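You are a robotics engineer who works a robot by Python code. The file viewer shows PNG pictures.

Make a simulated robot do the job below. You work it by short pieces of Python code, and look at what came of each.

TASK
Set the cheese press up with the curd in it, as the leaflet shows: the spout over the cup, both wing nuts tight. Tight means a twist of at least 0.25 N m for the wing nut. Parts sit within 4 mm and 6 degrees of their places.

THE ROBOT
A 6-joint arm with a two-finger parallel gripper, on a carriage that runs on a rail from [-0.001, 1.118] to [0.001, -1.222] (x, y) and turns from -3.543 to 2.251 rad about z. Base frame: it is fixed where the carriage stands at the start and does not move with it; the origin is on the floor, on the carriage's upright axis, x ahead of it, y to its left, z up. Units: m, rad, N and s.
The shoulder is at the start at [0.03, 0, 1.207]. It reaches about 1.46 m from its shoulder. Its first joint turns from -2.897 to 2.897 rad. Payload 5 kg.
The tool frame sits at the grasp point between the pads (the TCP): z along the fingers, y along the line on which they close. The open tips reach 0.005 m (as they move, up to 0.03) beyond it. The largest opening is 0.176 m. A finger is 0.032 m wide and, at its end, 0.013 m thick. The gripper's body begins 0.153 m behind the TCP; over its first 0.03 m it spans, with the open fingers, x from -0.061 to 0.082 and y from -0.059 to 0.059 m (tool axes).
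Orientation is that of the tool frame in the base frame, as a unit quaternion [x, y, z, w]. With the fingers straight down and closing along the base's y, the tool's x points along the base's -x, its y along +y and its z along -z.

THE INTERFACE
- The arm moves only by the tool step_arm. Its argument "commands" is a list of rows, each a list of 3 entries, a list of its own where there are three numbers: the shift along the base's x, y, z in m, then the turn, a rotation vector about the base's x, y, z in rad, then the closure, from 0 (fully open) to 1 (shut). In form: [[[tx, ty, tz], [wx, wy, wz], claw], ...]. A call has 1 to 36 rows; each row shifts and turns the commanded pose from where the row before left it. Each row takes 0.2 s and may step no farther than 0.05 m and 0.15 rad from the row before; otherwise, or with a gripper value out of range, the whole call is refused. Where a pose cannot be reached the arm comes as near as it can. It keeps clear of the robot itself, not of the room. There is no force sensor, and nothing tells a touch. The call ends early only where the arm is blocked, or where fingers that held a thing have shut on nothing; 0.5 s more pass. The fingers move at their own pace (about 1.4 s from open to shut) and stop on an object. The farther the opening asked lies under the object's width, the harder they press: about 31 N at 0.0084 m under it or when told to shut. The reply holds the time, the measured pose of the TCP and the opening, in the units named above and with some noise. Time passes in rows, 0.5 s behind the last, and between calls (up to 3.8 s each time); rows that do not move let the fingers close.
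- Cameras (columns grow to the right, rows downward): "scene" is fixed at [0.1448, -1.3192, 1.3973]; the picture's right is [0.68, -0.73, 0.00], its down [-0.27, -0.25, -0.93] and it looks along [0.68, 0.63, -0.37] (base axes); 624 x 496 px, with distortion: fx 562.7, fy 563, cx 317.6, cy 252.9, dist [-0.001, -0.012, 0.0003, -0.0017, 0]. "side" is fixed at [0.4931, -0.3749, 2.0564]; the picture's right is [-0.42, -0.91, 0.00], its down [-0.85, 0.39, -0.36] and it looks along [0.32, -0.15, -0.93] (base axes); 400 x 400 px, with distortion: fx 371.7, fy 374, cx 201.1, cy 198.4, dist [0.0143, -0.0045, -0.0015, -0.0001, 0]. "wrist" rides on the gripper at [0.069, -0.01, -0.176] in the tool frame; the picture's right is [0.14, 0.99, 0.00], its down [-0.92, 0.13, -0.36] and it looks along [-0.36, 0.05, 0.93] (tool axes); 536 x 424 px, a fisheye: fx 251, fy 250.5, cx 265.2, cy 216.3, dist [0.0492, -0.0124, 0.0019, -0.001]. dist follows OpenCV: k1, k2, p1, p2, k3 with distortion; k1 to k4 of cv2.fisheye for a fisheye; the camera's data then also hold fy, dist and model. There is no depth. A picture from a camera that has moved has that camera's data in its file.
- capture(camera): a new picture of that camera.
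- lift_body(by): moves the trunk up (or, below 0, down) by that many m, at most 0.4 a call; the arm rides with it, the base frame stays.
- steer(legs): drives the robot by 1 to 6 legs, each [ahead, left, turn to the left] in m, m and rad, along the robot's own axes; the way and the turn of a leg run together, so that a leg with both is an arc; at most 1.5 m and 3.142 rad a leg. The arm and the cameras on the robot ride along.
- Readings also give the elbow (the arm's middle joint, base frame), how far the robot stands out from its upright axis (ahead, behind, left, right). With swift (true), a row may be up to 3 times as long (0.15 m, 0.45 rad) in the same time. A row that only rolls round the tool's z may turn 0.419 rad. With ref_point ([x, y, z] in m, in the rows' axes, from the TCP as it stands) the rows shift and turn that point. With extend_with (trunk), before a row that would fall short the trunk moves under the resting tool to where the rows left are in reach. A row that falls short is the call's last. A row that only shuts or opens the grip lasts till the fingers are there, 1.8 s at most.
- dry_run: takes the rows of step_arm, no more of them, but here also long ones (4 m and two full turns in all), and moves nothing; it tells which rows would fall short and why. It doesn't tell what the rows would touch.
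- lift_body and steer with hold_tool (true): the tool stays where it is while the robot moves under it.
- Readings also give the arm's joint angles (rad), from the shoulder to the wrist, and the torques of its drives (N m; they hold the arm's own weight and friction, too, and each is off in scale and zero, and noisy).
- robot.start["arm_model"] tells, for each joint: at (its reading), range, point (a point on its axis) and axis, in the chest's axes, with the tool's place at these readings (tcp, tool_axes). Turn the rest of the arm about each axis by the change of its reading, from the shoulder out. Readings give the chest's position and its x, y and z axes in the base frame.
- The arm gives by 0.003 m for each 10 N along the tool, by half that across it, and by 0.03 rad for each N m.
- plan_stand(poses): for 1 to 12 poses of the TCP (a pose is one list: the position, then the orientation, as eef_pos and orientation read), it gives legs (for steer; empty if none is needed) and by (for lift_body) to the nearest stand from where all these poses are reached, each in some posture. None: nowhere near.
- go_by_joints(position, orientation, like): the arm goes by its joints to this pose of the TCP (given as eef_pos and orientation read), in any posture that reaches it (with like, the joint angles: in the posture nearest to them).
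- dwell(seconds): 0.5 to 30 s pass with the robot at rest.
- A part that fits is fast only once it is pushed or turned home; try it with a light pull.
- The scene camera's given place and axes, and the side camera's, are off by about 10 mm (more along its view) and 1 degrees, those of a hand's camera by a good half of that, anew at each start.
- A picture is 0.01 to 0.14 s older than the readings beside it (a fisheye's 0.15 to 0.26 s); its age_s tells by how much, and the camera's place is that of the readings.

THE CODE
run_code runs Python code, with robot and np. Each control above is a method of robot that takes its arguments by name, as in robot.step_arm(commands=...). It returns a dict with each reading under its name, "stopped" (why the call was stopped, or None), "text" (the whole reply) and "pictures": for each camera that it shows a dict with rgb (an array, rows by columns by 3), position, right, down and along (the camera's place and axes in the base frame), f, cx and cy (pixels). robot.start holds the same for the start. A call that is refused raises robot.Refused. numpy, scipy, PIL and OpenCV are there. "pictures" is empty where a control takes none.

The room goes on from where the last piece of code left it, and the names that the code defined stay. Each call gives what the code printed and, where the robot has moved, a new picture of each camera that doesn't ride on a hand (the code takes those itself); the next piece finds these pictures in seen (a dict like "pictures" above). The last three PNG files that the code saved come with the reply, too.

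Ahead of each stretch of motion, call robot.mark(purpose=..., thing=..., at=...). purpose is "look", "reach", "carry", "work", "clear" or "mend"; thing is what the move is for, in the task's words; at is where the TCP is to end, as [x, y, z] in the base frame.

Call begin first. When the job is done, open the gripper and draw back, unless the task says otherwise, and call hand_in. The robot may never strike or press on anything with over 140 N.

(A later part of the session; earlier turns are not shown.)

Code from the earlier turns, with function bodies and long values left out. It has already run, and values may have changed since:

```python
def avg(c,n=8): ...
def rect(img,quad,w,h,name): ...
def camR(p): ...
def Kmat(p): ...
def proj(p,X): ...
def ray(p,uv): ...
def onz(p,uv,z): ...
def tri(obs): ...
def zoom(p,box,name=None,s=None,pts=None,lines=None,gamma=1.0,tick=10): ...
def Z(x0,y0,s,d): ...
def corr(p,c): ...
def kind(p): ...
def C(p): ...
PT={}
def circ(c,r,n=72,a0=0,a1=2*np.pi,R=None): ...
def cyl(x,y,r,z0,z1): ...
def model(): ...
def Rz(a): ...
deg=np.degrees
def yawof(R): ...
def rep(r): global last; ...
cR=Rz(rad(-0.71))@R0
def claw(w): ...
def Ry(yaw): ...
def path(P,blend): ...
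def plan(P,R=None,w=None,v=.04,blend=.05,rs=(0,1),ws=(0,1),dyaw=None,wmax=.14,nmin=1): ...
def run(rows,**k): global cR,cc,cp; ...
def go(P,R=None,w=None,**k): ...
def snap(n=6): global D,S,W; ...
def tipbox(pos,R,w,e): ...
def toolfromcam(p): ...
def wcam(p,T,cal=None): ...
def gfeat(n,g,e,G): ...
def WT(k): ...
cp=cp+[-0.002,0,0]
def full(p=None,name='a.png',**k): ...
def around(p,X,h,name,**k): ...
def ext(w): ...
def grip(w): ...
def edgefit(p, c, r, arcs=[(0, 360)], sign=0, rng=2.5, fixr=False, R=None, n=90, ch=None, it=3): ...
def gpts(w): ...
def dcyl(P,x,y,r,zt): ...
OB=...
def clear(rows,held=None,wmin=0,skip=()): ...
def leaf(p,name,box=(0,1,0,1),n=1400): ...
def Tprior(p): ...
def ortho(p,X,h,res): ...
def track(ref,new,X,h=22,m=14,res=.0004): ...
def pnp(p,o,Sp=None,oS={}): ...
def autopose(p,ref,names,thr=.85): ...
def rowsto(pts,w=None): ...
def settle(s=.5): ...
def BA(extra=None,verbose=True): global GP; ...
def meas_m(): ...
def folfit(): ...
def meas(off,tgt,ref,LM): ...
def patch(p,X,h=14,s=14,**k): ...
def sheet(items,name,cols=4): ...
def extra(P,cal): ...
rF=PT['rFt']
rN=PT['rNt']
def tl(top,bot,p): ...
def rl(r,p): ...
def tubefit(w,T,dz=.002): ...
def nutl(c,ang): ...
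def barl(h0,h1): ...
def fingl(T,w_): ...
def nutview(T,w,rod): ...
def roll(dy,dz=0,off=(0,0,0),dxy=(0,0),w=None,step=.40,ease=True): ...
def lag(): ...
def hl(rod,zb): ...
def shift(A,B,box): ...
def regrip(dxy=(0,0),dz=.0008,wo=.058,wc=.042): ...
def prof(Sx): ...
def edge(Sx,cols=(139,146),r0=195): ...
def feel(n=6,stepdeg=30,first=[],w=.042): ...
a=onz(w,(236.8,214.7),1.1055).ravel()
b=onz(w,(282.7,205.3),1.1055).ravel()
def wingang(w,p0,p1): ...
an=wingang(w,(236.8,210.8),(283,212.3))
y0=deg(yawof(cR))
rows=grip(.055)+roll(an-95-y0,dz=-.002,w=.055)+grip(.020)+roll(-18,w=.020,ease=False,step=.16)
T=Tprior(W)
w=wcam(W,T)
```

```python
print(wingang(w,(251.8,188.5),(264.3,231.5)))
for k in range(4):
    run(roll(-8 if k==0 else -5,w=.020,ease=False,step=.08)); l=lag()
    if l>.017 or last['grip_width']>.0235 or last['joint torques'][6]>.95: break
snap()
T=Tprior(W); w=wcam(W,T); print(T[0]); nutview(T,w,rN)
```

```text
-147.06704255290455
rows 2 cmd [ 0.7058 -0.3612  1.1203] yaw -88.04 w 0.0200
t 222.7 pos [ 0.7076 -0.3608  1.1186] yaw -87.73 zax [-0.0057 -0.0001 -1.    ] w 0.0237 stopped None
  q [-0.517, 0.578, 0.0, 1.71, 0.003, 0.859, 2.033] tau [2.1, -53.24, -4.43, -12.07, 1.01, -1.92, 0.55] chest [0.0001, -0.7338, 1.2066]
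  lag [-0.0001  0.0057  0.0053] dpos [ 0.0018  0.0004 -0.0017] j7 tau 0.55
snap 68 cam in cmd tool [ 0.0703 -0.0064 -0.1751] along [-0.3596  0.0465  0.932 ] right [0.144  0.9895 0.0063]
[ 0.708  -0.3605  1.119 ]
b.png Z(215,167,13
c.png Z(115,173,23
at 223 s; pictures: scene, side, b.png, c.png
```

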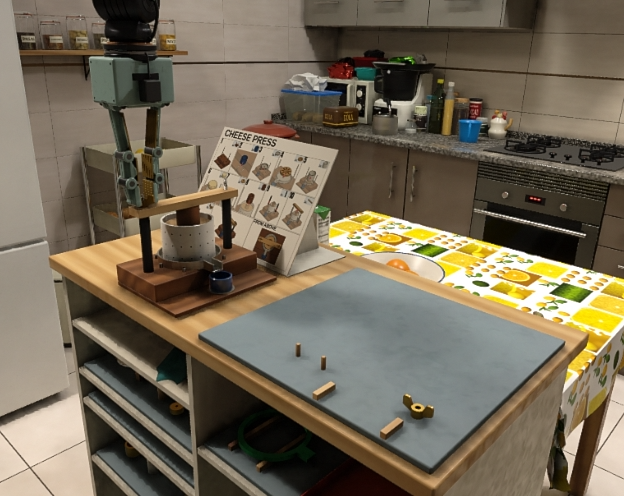

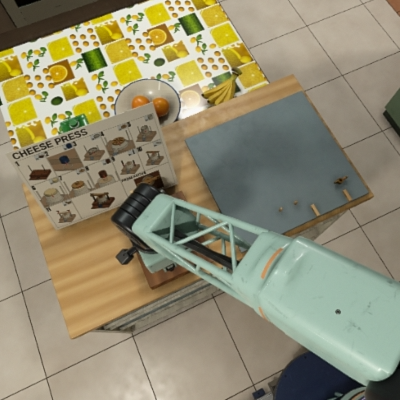

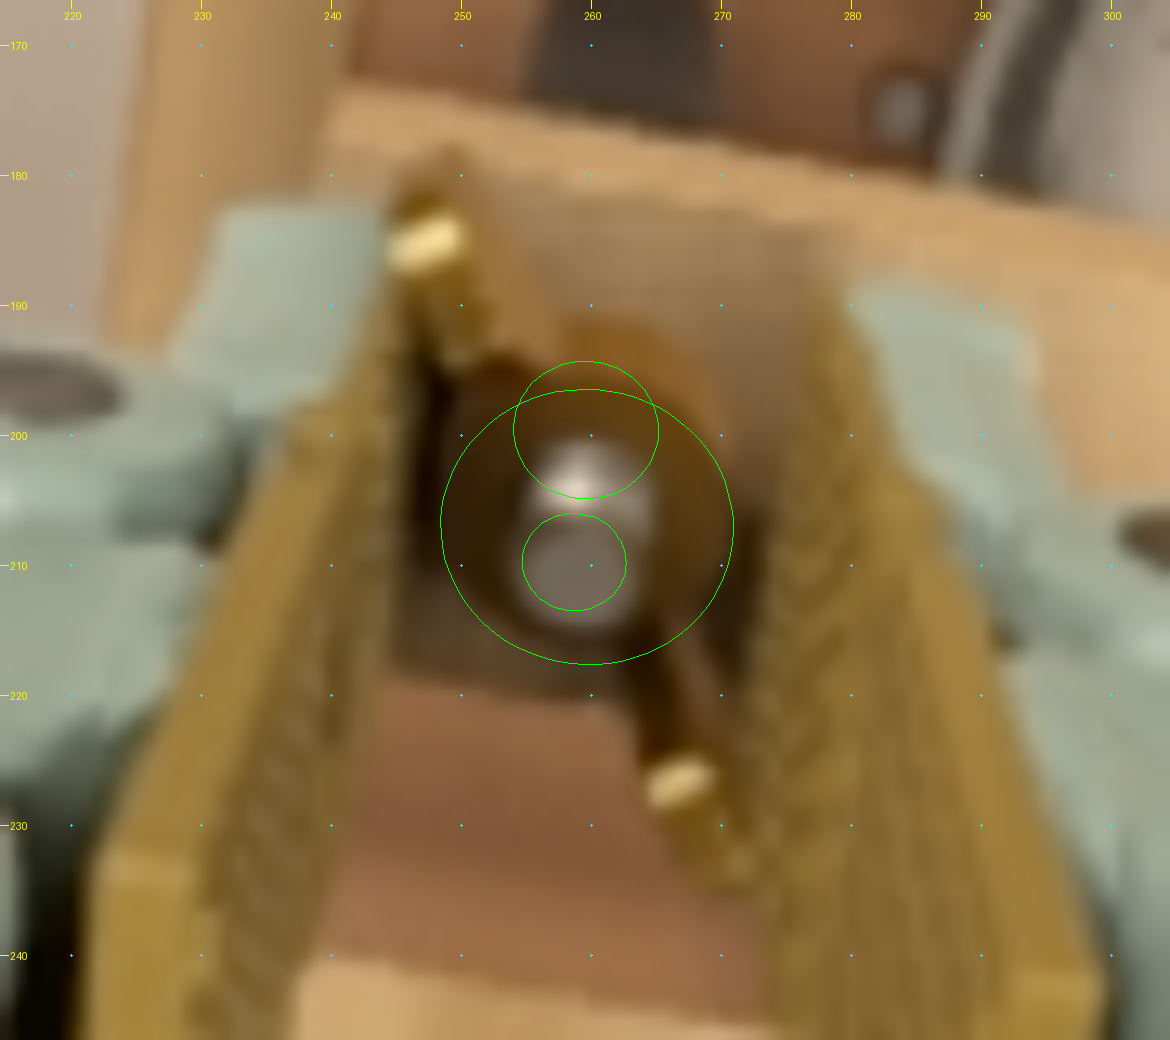

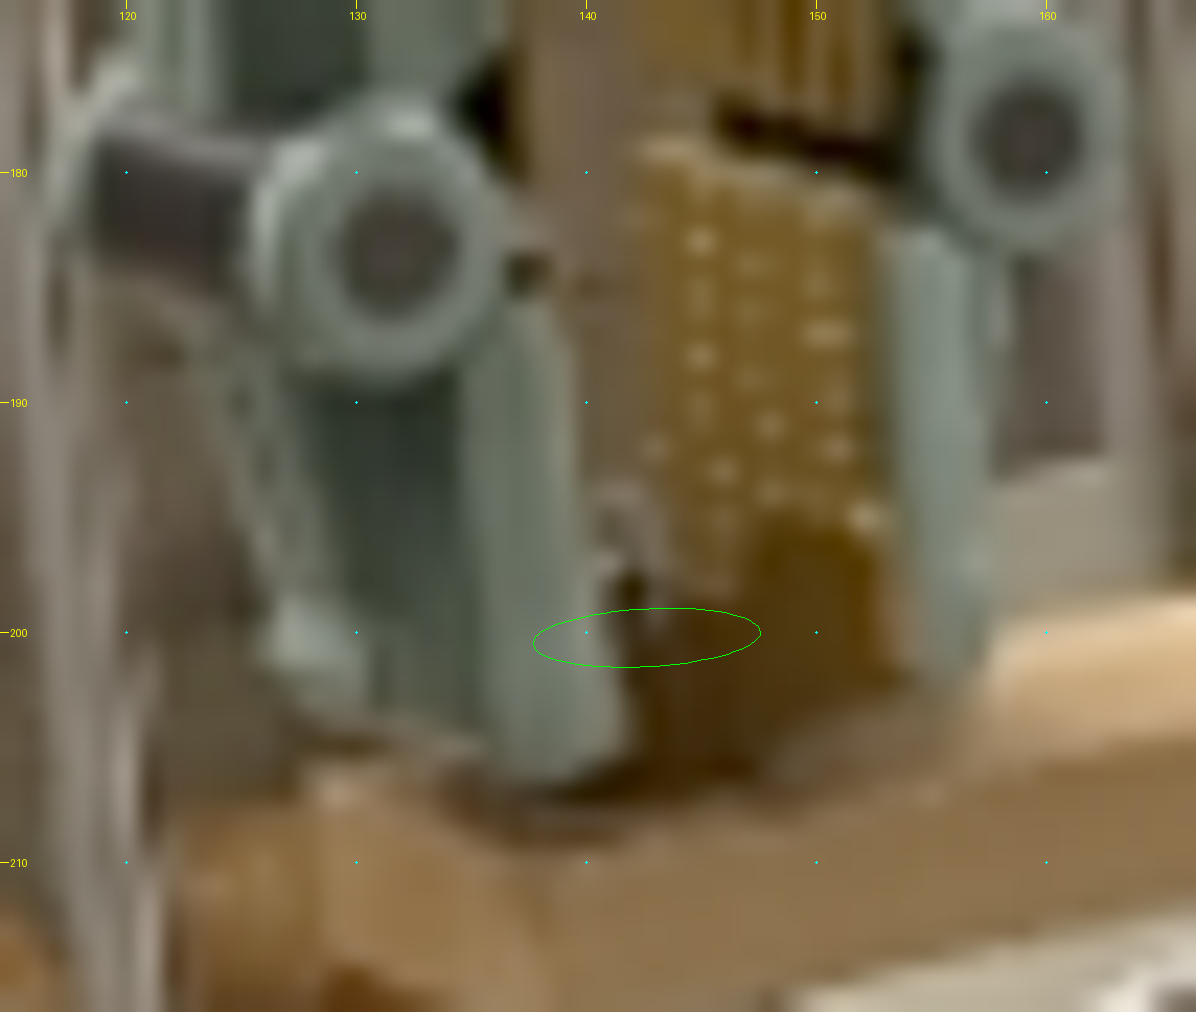

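```python
print(wingang(w,(248.8,189.5),(268.6,230.6))); S68=S
run(grip(.0165)); lag(); settle(); lag()
snap()
T=Tprior(W); w=wcam(W,T); print(T[0]); nutview(T,w,rN)
```

```text
-145.5977009938227
rows 1 cmd [ 0.7058 -0.3612  1.1203] yaw -88.04 w 0.0165
t 223.1 pos [ 0.706  -0.3594  1.1182] yaw -87.41 zax [-0.0002  0.0085 -1.    ] w 0.0199 stopped None
  q [-0.517, 0.572, 0.0, 1.721, 0.007, 0.843, 2.026] tau [3.76, -53.75, -2.85, -13.83, -0.09, -1.11, 0.9] chest [-0.0, -0.7338, 1.2065]
  lag [0.0085 0.0001 0.011 ] dpos [ 0.0002  0.0018 -0.0021] j7 tau 0.9
t 223.6 pos [ 0.7061 -0.3594  1.1182] yaw -87.41 zax [-0.0001  0.0028 -1.    ] w 0.0199 stopped None
  q [-0.517, 0.574, 0.0, 1.717, 0.007, 0.85, 2.023] tau [1.91, -53.95, -0.91, -15.51, 0.25, -1.76, 0.85] chest [0.0001, -0.7337, 1.2066]
  lag [0.0028 0.     0.011 ] dpos [ 0.0003  0.0018 -0.0021] j7 tau 0.85
snap 69 cam in cmd tool [ 0.0707 -0.0086 -0.177 ] along [-0.3553  0.0526  0.9333] right [0.1496 0.9887 0.0012]
[ 0.7067 -0.3592  1.1197]
b.png Z(215,167,13
c.png Z(115,173,23
at 224 s; pictures: scene, side, b.png, c.png
```

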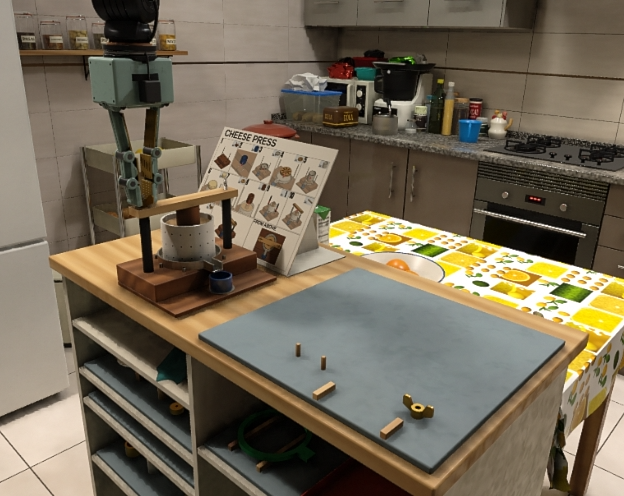

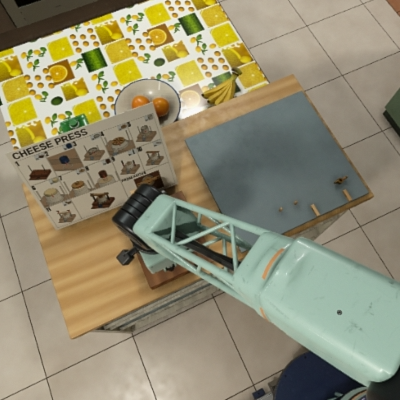

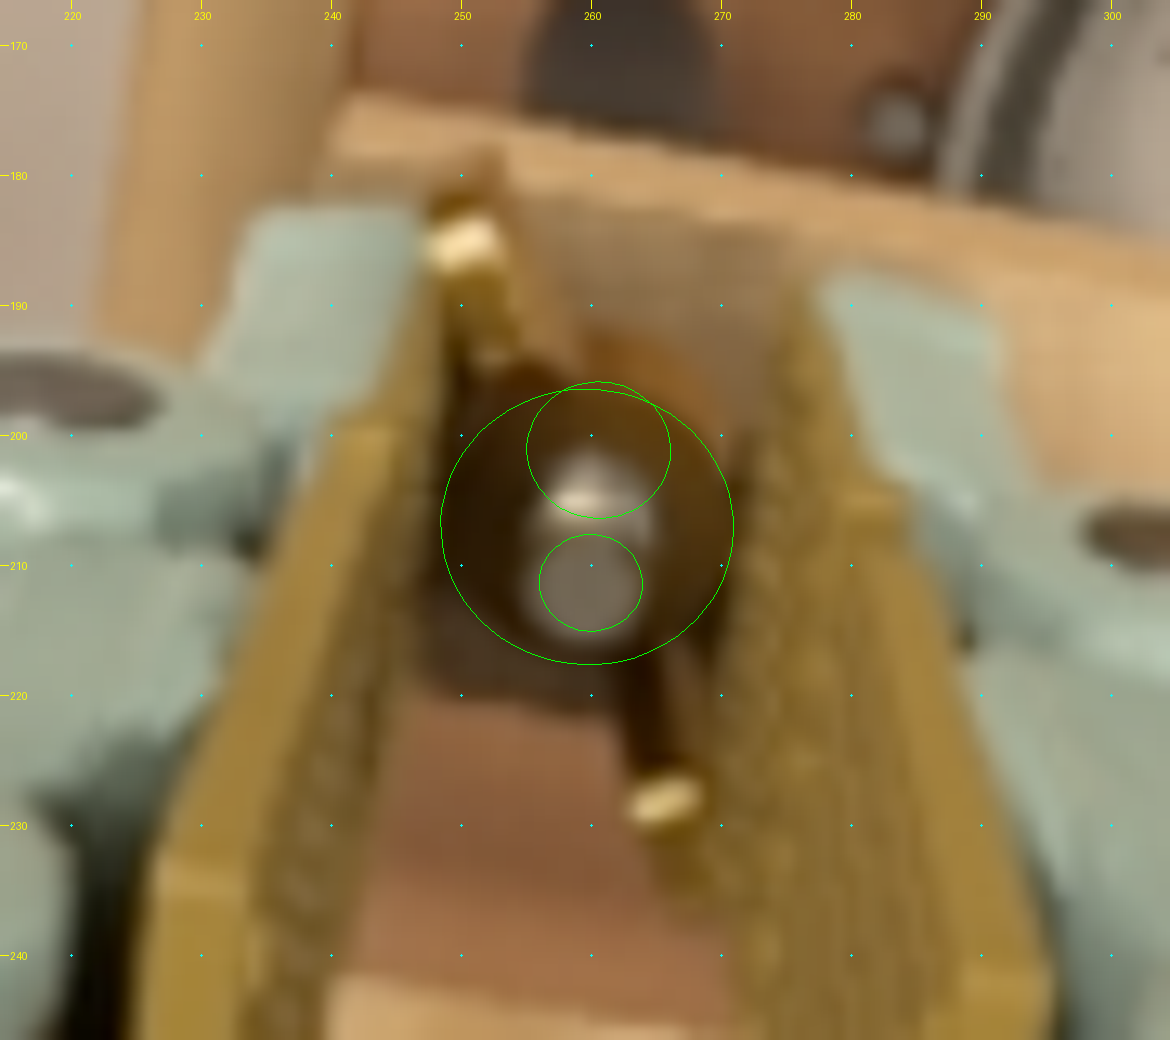

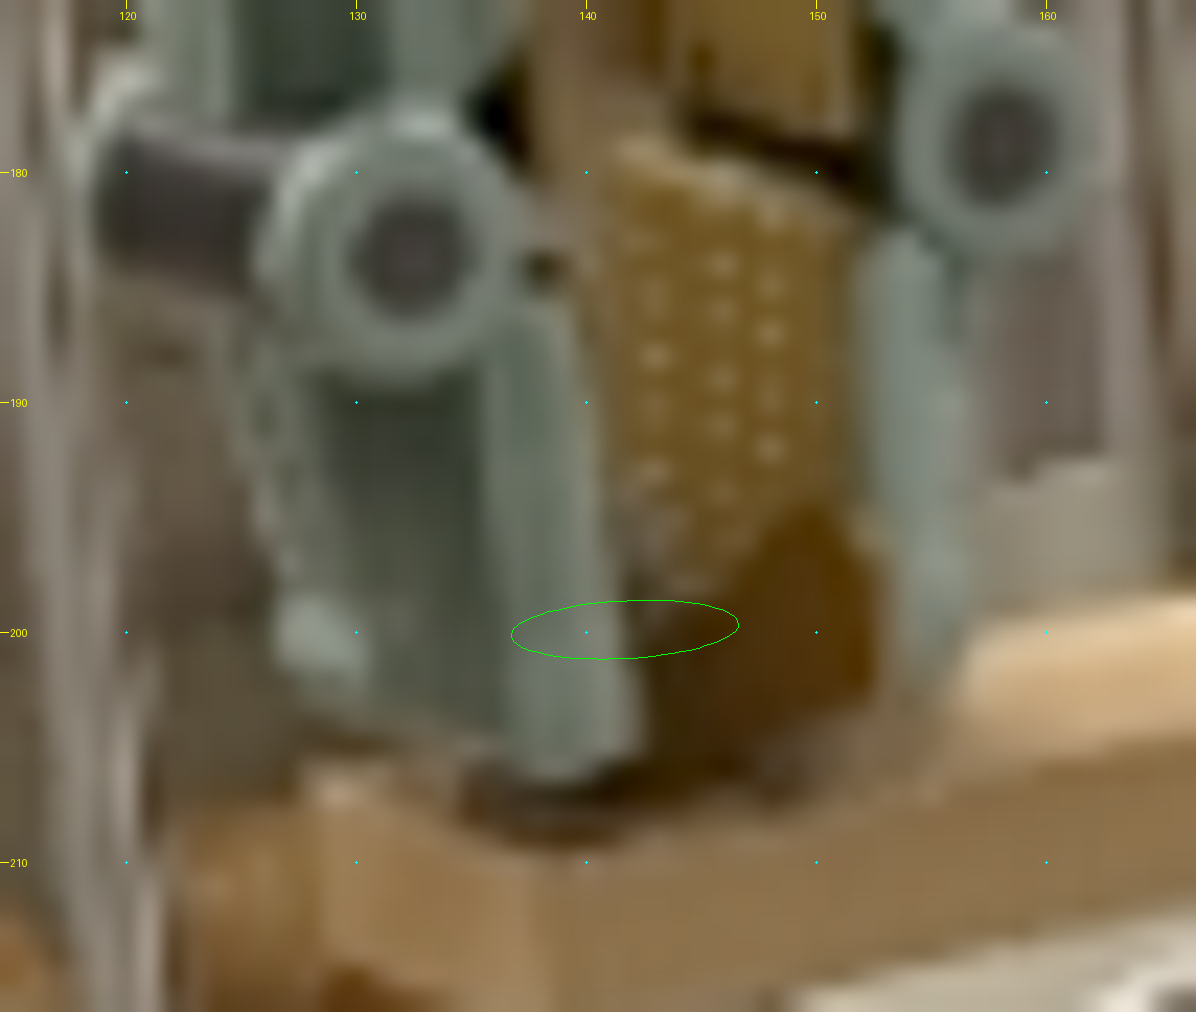

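```python
print(wingang(w,(251.6,189.5),(266.8,232)))
robot.mark(purpose='clear',thing='wing nut',at=[cp[0],cp[1],1.16])
run(grip(.036))
n2=PT['n2']; g=np.r_[n2[:2]-[.0012,.0012],.9525]
robot.mark(purpose='reach',thing='wing nut',at=[n2[0],n2[1],.948])
rows=plan([[cp[0],cp[1],1.185],[.735,-.85,1.11],[g[0],g[1],1.03],g+[0,0,.009]],R=Ry(.5),w=.062,rs=(.09,.85),ws=(.1,.6),blend=.04)
rows+= [[[0,0,-.006],[0,0,0],claw(.062)],[[0,0,-.003],[0,0,0],claw(.062)]]
clear(rows,skip=('n10','n11','n12','n13','n14'))
p=cp.copy()
for t,_,_ in rows[:4]: p=p+t; print(p)
run(rows); snap()
T=Tprior(W); w=wcam(W,T); print(T[0])
c,r_,e=edgefit(w,PT['n2'],.0042,sign=1); print(c,r_,e,'in tool',T[1].T@(c-T[0]))
around(w,PT['n2'],(70,50),'b.png',gamma=.7,lines=fingl(T,last['grip_width'])+[circ(c,.009)])
around(C(S),rN+[0,0,-.01],(30,25),'a.png',gamma=.8)
around(C(S),np.array([0.807,-0.36,1.03]),(90,70),'c.png',gamma=.8,lines=barl(np.r_[rN[:2],1.081],np.r_[rF[:2],1.081]))
```

```text
-151.05933052851069
rows 1 cmd [ 0.7058 -0.3612  1.1203] yaw -88.04 w 0.0360
t 224.1 pos [ 0.7082 -0.3596  1.1183] yaw -88.22 zax [-0.0015  0.0042 -1.    ] w 0.036 stopped None
  q [-0.517, 0.576, 0.0, 1.717, 0.007, 0.85, 2.039] tau [6.17, -54.24, -1.27, -13.9, 0.07, -0.65, 0.18] chest [0.0003, -0.7336, 1.2065]
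clearance {'rN': (12, 0), 'n20': (6, 20), 'n21': (16, 20), 'n22': (20, 20), 'n23': (14, 20), 'n24': (4, 20)} rows 23
[ 0.7058 -0.3612  1.1372]
[ 0.7062 -0.3677  1.1697]
[ 0.7083 -0.4028  1.1786]
[ 0.7106 -0.4407  1.1728]
rows 23 cmd [ 0.7398 -0.9776  0.9525] yaw 0.50 w 0.0620
t 229.2 pos [ 0.7427 -0.9767  0.9516] yaw 0.46 zax [-0.002 -0.    -1.   ] w 0.0622 stopped None
  q [0.314, 0.731, 0.0, 1.857, 0.0, 0.557, -0.335] tau [1.25, -59.17, -3.11, -8.4, 0.11, -0.64, 0.2] chest [0.0003, -0.7336, 1.2066]
snap 70 cam in cmd tool [ 0.0649 -0.009  -0.1755] along [-0.358   0.0509  0.9323] right [ 0.1365  0.9906 -0.0017]
[ 0.7432 -0.9768  0.9518]
[ 0.7415 -0.9765  0.9235] 0.00401012868872708 0.06352263340113273 in tool [0.0017 0.0003 0.0283]
b.png Z(191,152,8
a.png Z(112,174,20
c.png Z(98,151,6
at 229 s; pictures: scene, side, b.png, a.png, c.png
```

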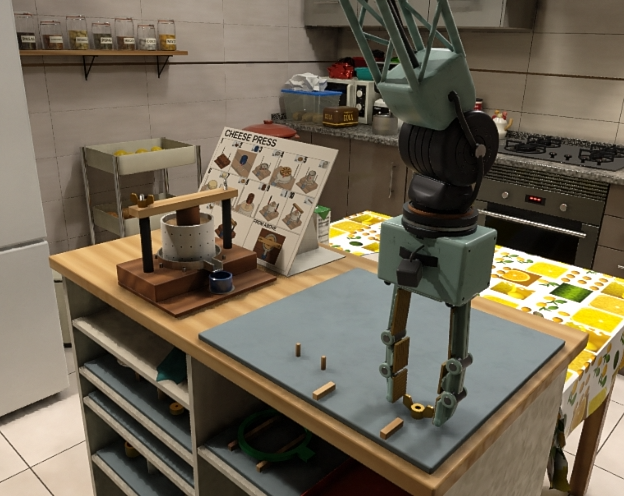

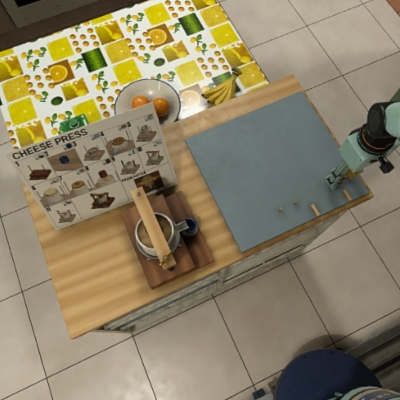

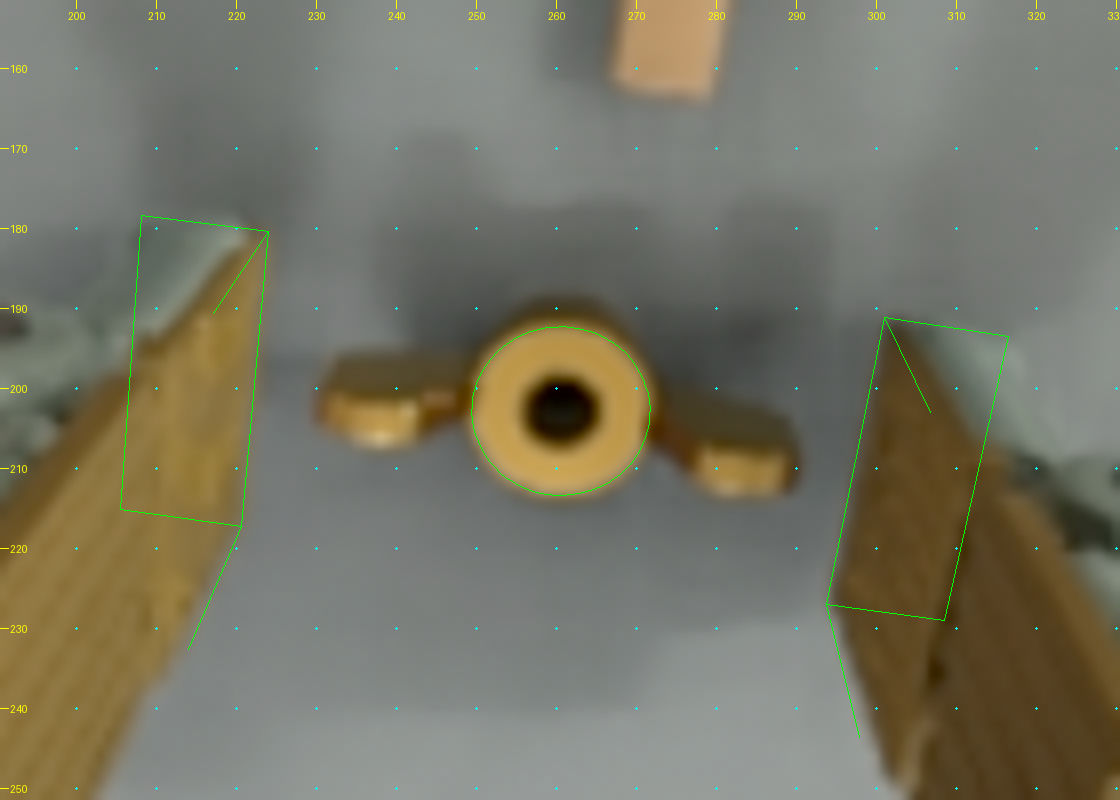

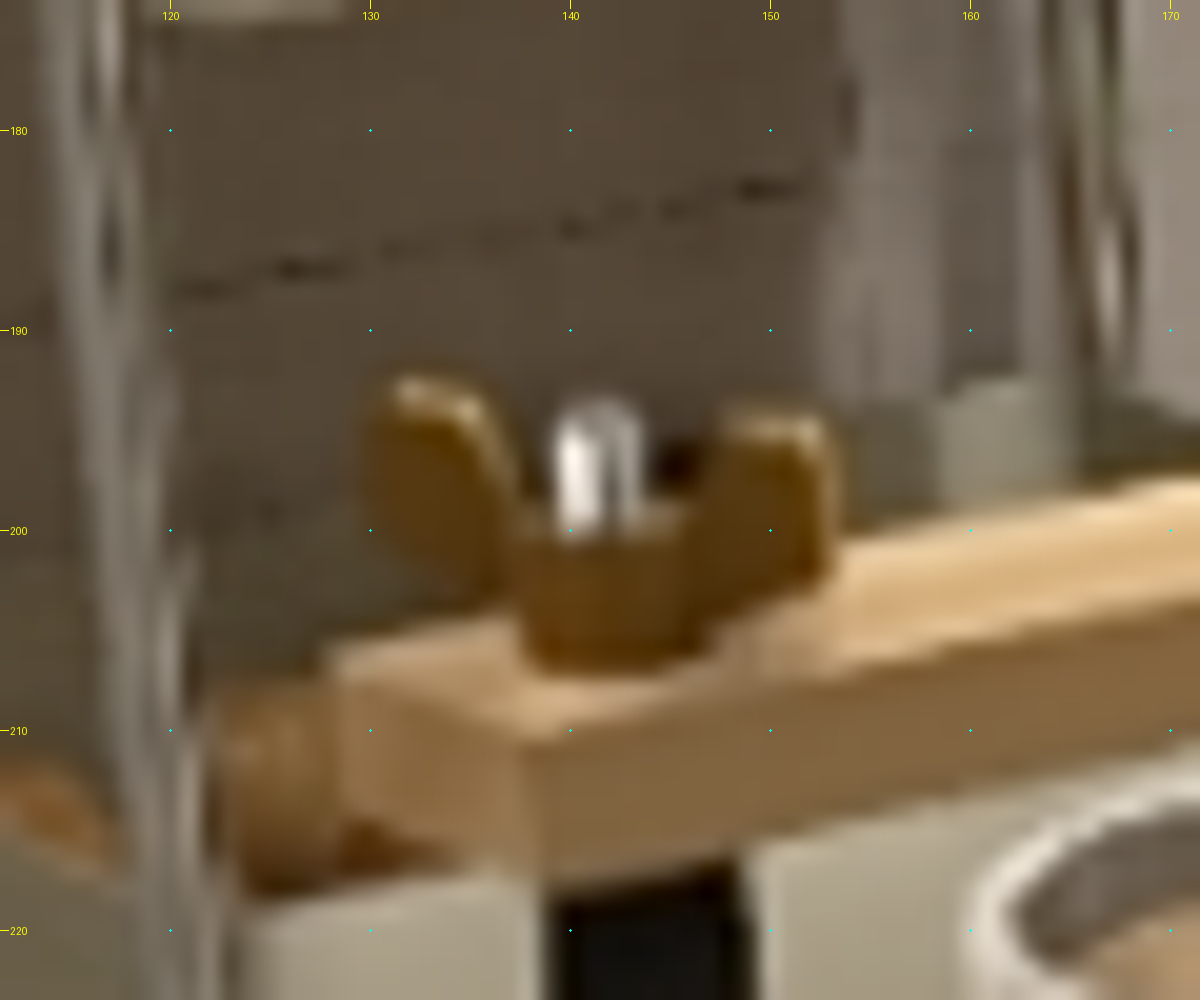

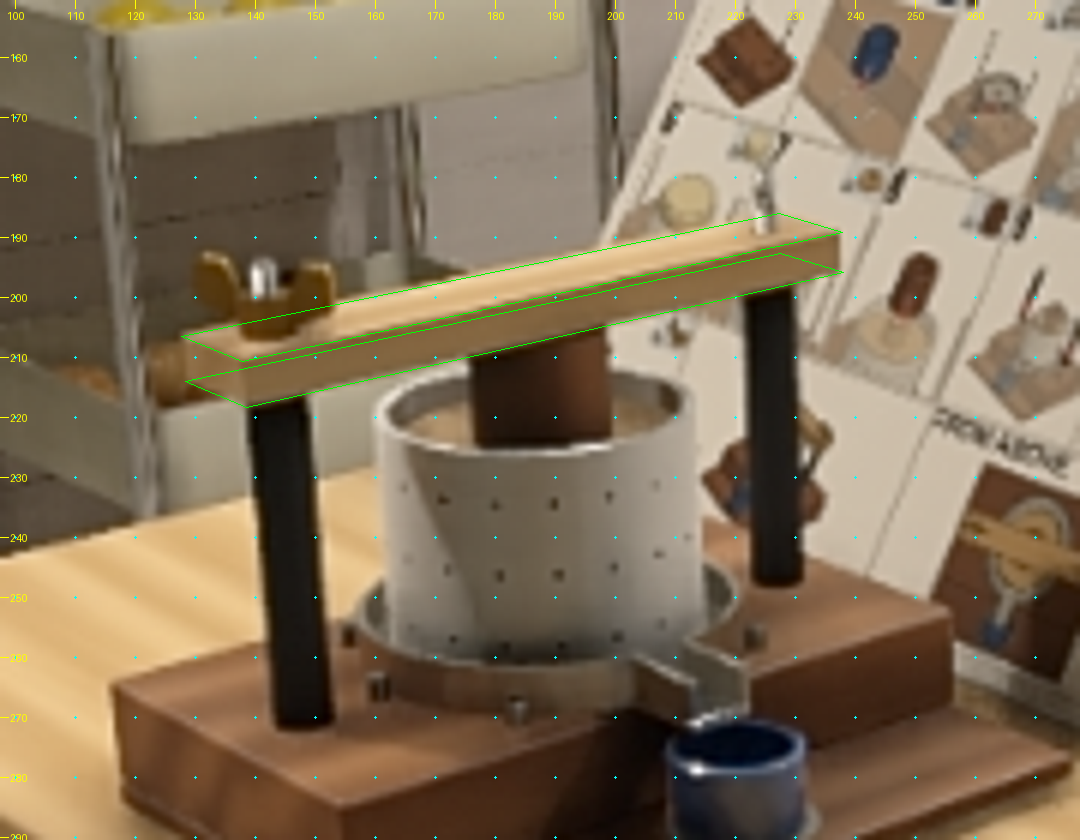

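```python
run(rowsto([cp+[-.0013,0,-.003]],w=.056)+grip(.036)); snap()
T=Tprior(W); w=wcam(W,T); print(T[0])
c,r_,e=edgefit(w,PT['n2'],.0042,sign=1); offN=T[1].T@(c-T[0]); print(c,r_,e,'in tool',offN, proj(w,c))
around(w,PT['n2'],(70,50),'b.png',gamma=.7,lines=fingl(T,last['grip_width'])+[circ(c,.009)])
tgt=np.r_[rF[:2]-[.001,.0015],1.186]
rows=plan([[cp[0],cp[1],1.03],[.85,-.62,1.19],[tgt[0]-.004,tgt[1]-.02,1.2],tgt],dyaw=147.5,rs=(.04,.97),blend=.05)
OB['nutN']=(rN[0],rN[1],.025,1.107)
clear(rows,held=np.array([[0,0,.0375]]),wmin=.046,skip=tuple('n%d%d'%(i,j) for i in (1,2) for j in range(5)))
print(robot.dry_run(commands=rows)['text'])
```

```text
rows 2 cmd [ 0.7385 -0.9776  0.9495] yaw 0.50 w 0.0360
t 229.8 pos [ 0.7418 -0.9776  0.9487] yaw 0.46 zax [-0.002 -0.    -1.   ] w 0.0474 stopped None
  q [0.314, 0.733, 0.0, 1.861, 0.0, 0.55, -0.335] tau [3.95, -57.27, -2.66, -8.34, 0.63, -0.92, 0.03] chest [0.0003, -0.7336, 1.2066]
snap 71 cam in cmd tool [ 0.0657 -0.0086 -0.1745] along [-0.3555  0.0502  0.9334] right [ 0.1363  0.9906 -0.0013]
[ 0.7415 -0.9771  0.9483]
[ 0.741  -0.9772  0.9235] 0.004052895720893778 0.08909693631852603 in tool [ 0.0004 -0.0001  0.0247] [[259.8162 205.9483]]
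b.png Z(191,156,8
clearance {'rF': (43, 21)} rows 22
every row is in reach
at 230 s; pictures: scene, side, b.png
```

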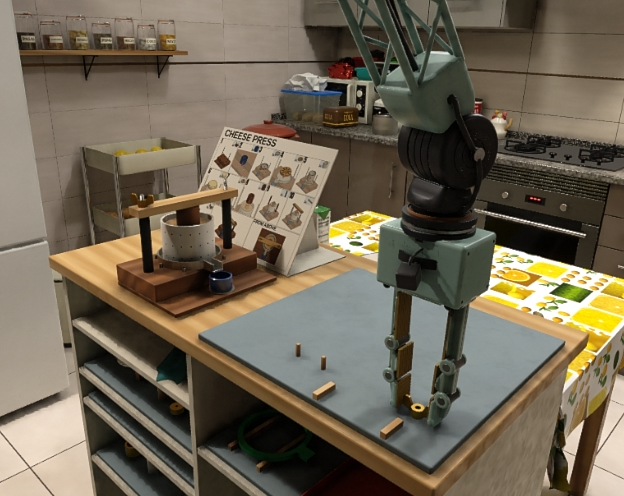

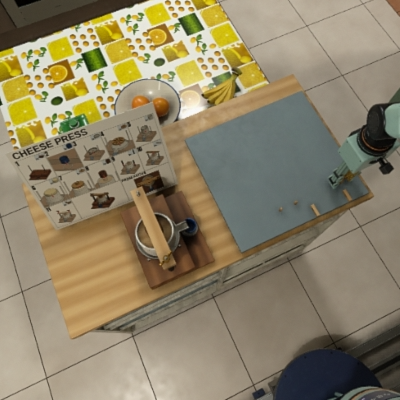

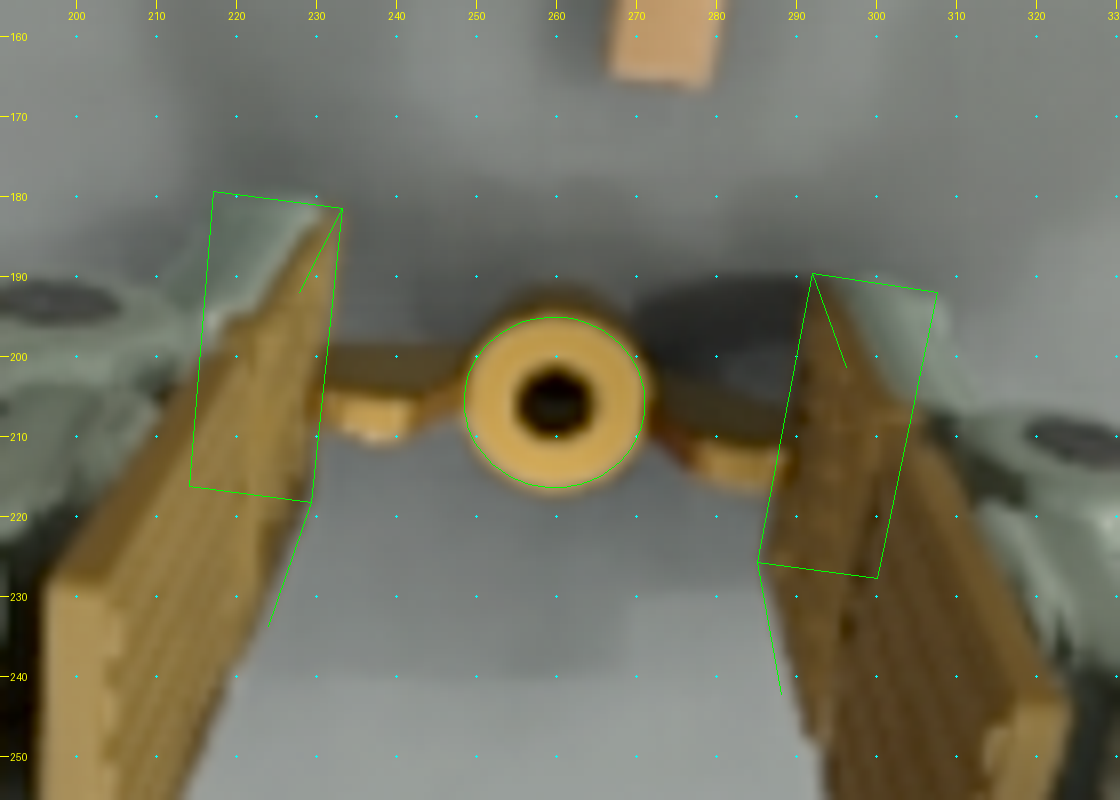

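```python
offB=np.array([.0003,0,.0373])
robot.mark(purpose='carry',thing='wing nut',at=[rF[0],rF[1],1.125])
run(rows); settle(); snap()
T=Tprior(W); w=wcam(W,T); print(T[0])
full(w,name='a.png',pts=np.array([PT[k] for k in ['kmp','kmm','lmm','lpm','pf','pc','mmp','rNt','kpp','kpm','bA','bB','bC','bD']]))
around(w,T[0]+T[1]@offN,(50,48),'b.png',gamma=.7,lines=[circ(T[0]+T[1]@offN,.009),circ(rF,.003),circ(np.r_[rF[:2],1.081],.0047)]+barl(np.r_[rN[:2],1.081],np.r_[rF[:2],1.081])[:1])
around(C(S),rF+[0,0,.02],(35,35),'c.png',gamma=.8,lines=fingl(T,.0475)+[circ(rF,.003)])
```

```text
rows 22 cmd [ 0.906  -0.3611  1.186 ] yaw 148.00 w 0.0360
t 234.7 pos [ 0.9077 -0.3587  1.1843] yaw 147.84 zax [ 0.0027 -0.005  -1.    ] w 0.0474 stopped None
  q [-0.419, 0.794, 0.0, 1.112, -0.003, 1.234, -2.175] tau [1.98, -66.94, -2.14, -16.04, -0.05, -0.52, 0.02] chest [0.0001, -0.7337, 1.2066]
t 235.2 pos [ 0.9079 -0.3592  1.184 ] yaw 147.73 zax [ 0.0014 -0.0025 -1.    ] w 0.0474 stopped None
  q [-0.417, 0.794, 0.0, 1.114, -0.002, 1.234, -2.175] tau [3.4, -67.83, -1.16, -14.68, 0.15, -0.62, 0.57] chest [0.0003, -0.7336, 1.2065]
snap 72 cam in cmd tool [ 0.0705 -0.0123 -0.1753] along [-0.3574  0.0495  0.9326] right [ 0.1349  0.9909 -0.001 ]
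[ 0.9084 -0.3594  1.1846]
b.png Z(210,158,12
c.png Z(190,133,17
at 235 s; pictures: scene, side, a.png, b.png, c.png
```

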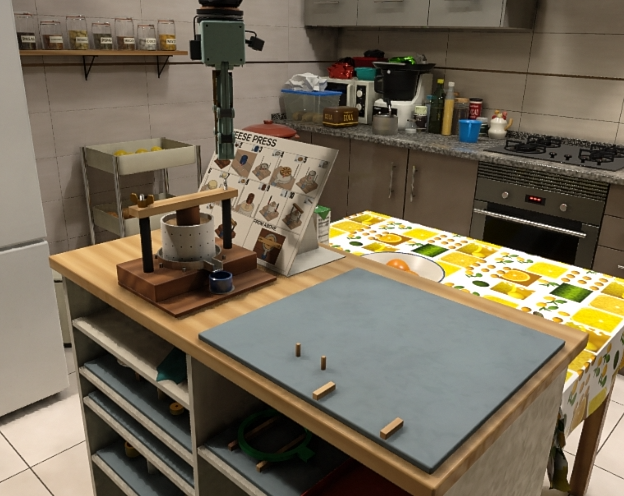

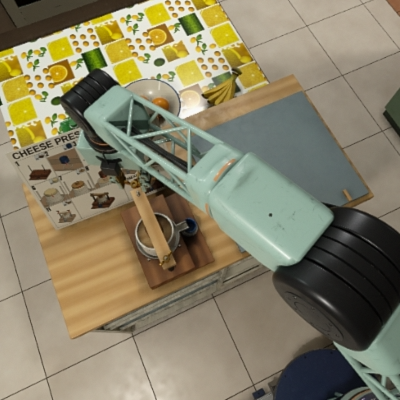

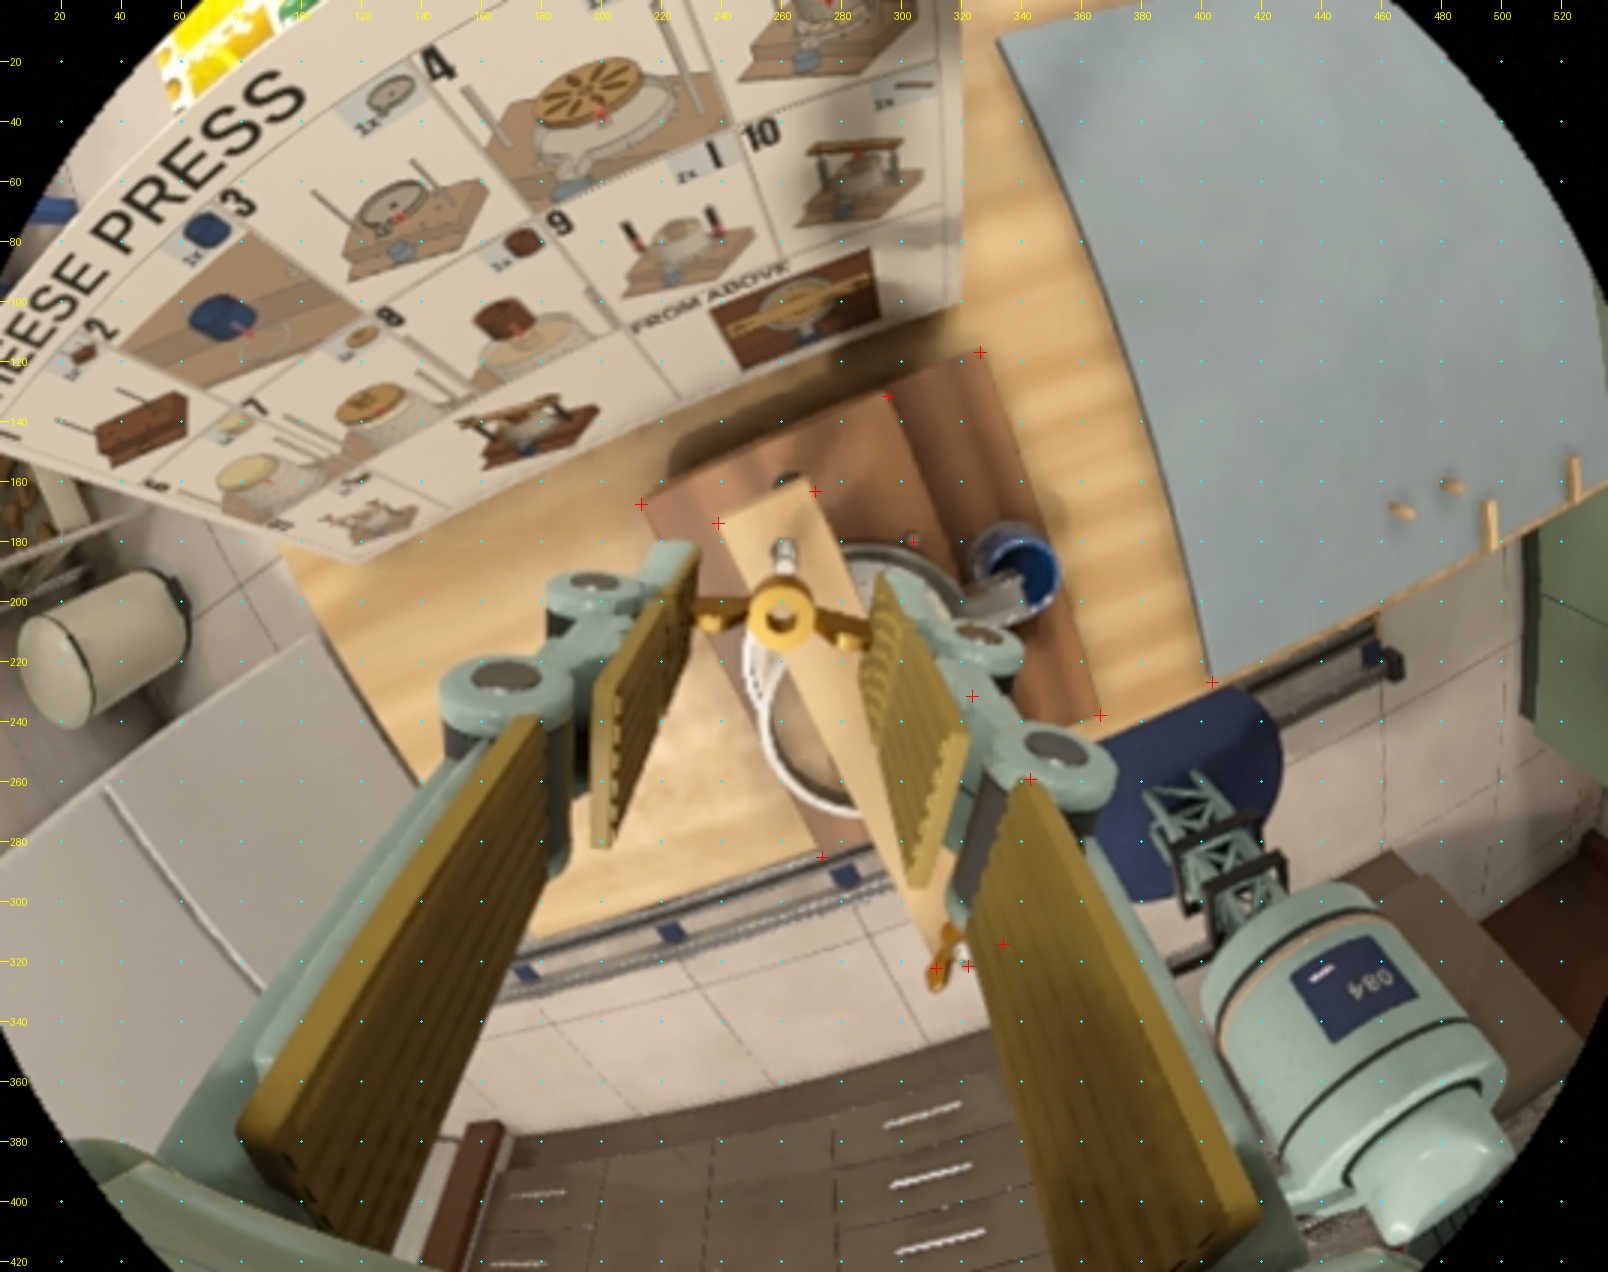

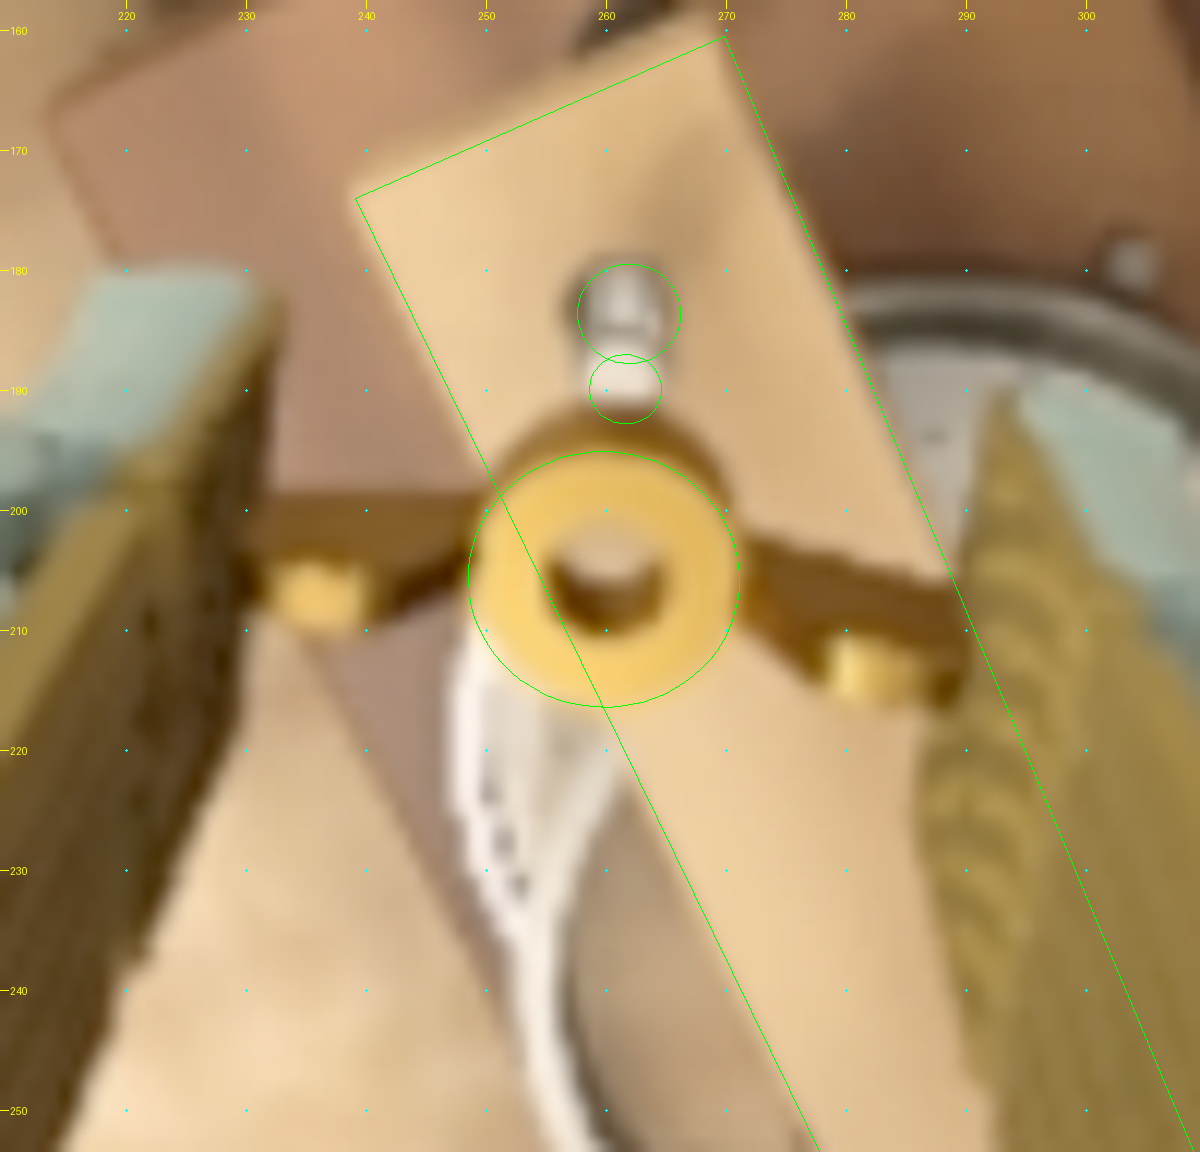

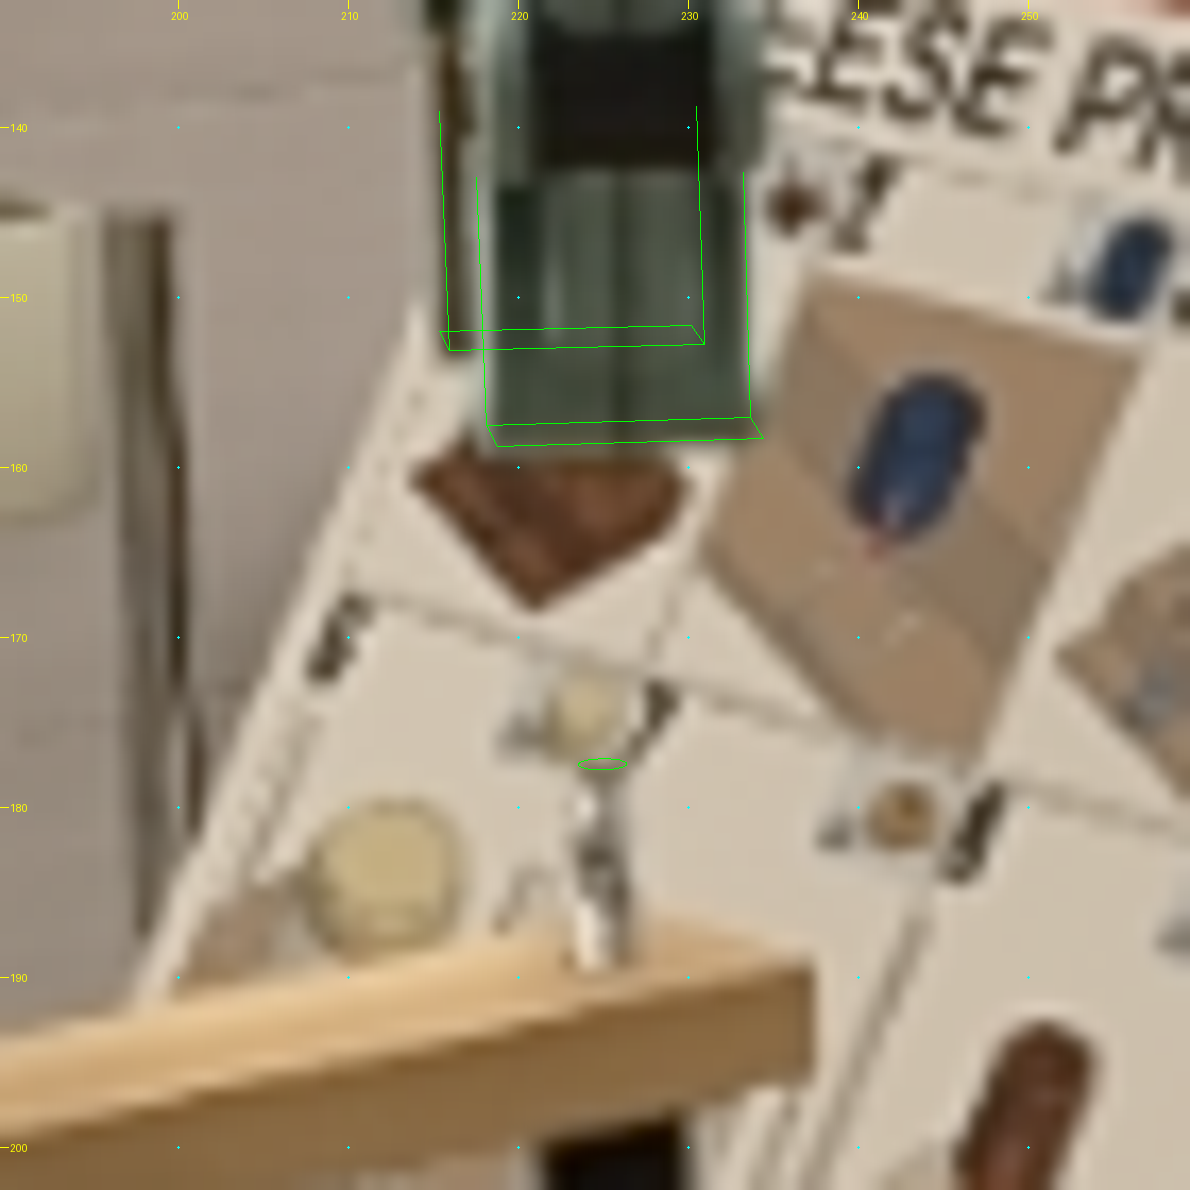

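```python
rF=np.array([.907,-.3596,1.106]); PT['rFt']=rF; PT['hF']=np.r_[rF[:2],1.081]
chh,r_,e=edgefit(w,PT['hF'],.0048,sign=1,arcs=[(148+85,148+275)],ch=[1,0,-.5]); print(chh,r_,e,onz(w,(261.2,189.1),1.106))
T72=pnp(W,{'rFt':(261.2,189.1),'hF':proj(w,chh)[0]}); W72=wcam(W,T72)
PT['bC']=onz(W72,(238.7,173),1.081).ravel(); PT['bD']=onz(W72,(269,159.5),1.081).ravel()
LM4=['bC','bD','kpp','kpm','lpm','lmm','mmp','mpp','pf']
d=rF+[0,0,.003]-(T72[0]+T72[1]@offB); print(d)
go([cp+d],v=.013)
d,T,w=meas(offB,rF,W72,LM4); nutview(T,w,rF)
```

```text
[ 0.9083 -0.3594  1.081 ] 0.004940148814805972 0.04613856112442117 [ 0.9078 -0.3595  1.106 ]
pnp T [ 0.9075 -0.3595  1.1847] yaw 147.77 zax [ 0.0004 -0.002  -1.    ] -prior [-0.9 -0.1  0.1 -0.1  0.5  0. ] -cmd [ 1.5  1.6 -1.3] {'rFt': [-0.1, -0.1], 'hF': [0.2, 0.2]}
[-0.0008  0.0002 -0.0384]
rows 5 cmd [ 0.9052 -0.3609  1.1476] yaw 148.00 w 0.0360
t 236.5 pos [ 0.9079 -0.361   1.1456] yaw 147.73 zax [ 0.0014 -0.0025 -1.    ] w 0.0474 stopped None
  q [-0.417, 0.813, 0.0, 1.159, -0.002, 1.171, -2.175] tau [2.28, -68.33, -1.65, -14.04, 0.59, -0.55, 0.47] chest [0.0004, -0.7336, 1.2065]
t 237.0 pos [ 0.9079 -0.3609  1.1459] yaw 147.73 zax [ 0.0014 -0.0025 -1.    ] w 0.0474 stopped None
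  q [-0.417, 0.813, 0.0, 1.159, -0.002, 1.169, -2.175] tau [4.28, -69.44, -2.22, -15.64, 0.65, -0.69, 0.24] chest [0.0003, -0.7336, 1.2065]
snap 73 cam in cmd tool [ 0.0707 -0.0108 -0.1754] along [-0.3588  0.0492  0.9321] right [ 0.1341  0.9909 -0.0007]
pnp T [ 0.9072 -0.3598  1.1469] yaw 147.77 zax [ 0.0012 -0.0014 -1.    ] -prior [-0.4  0.9  0.5  0.  -0.9  0.4] -cmd [ 2.   1.1 -0.6] {'bD': [0.1, 0.7], 'kpp': [0.0, -0.2], 'kpm': [-0.1, -0.3], 'lpm': [0.4, 0.2], 'lmm': [-0.1, -0.0], 'mmp': [0.0, 0.2], 'mpp': [-0.5, -1.4]}
offset [-0.0005  0.0004 -0.0036]
b.png Z(215,166,13
c.png Z(199,157,23
at 237 s; pictures: scene, side, b.png, c.png
```

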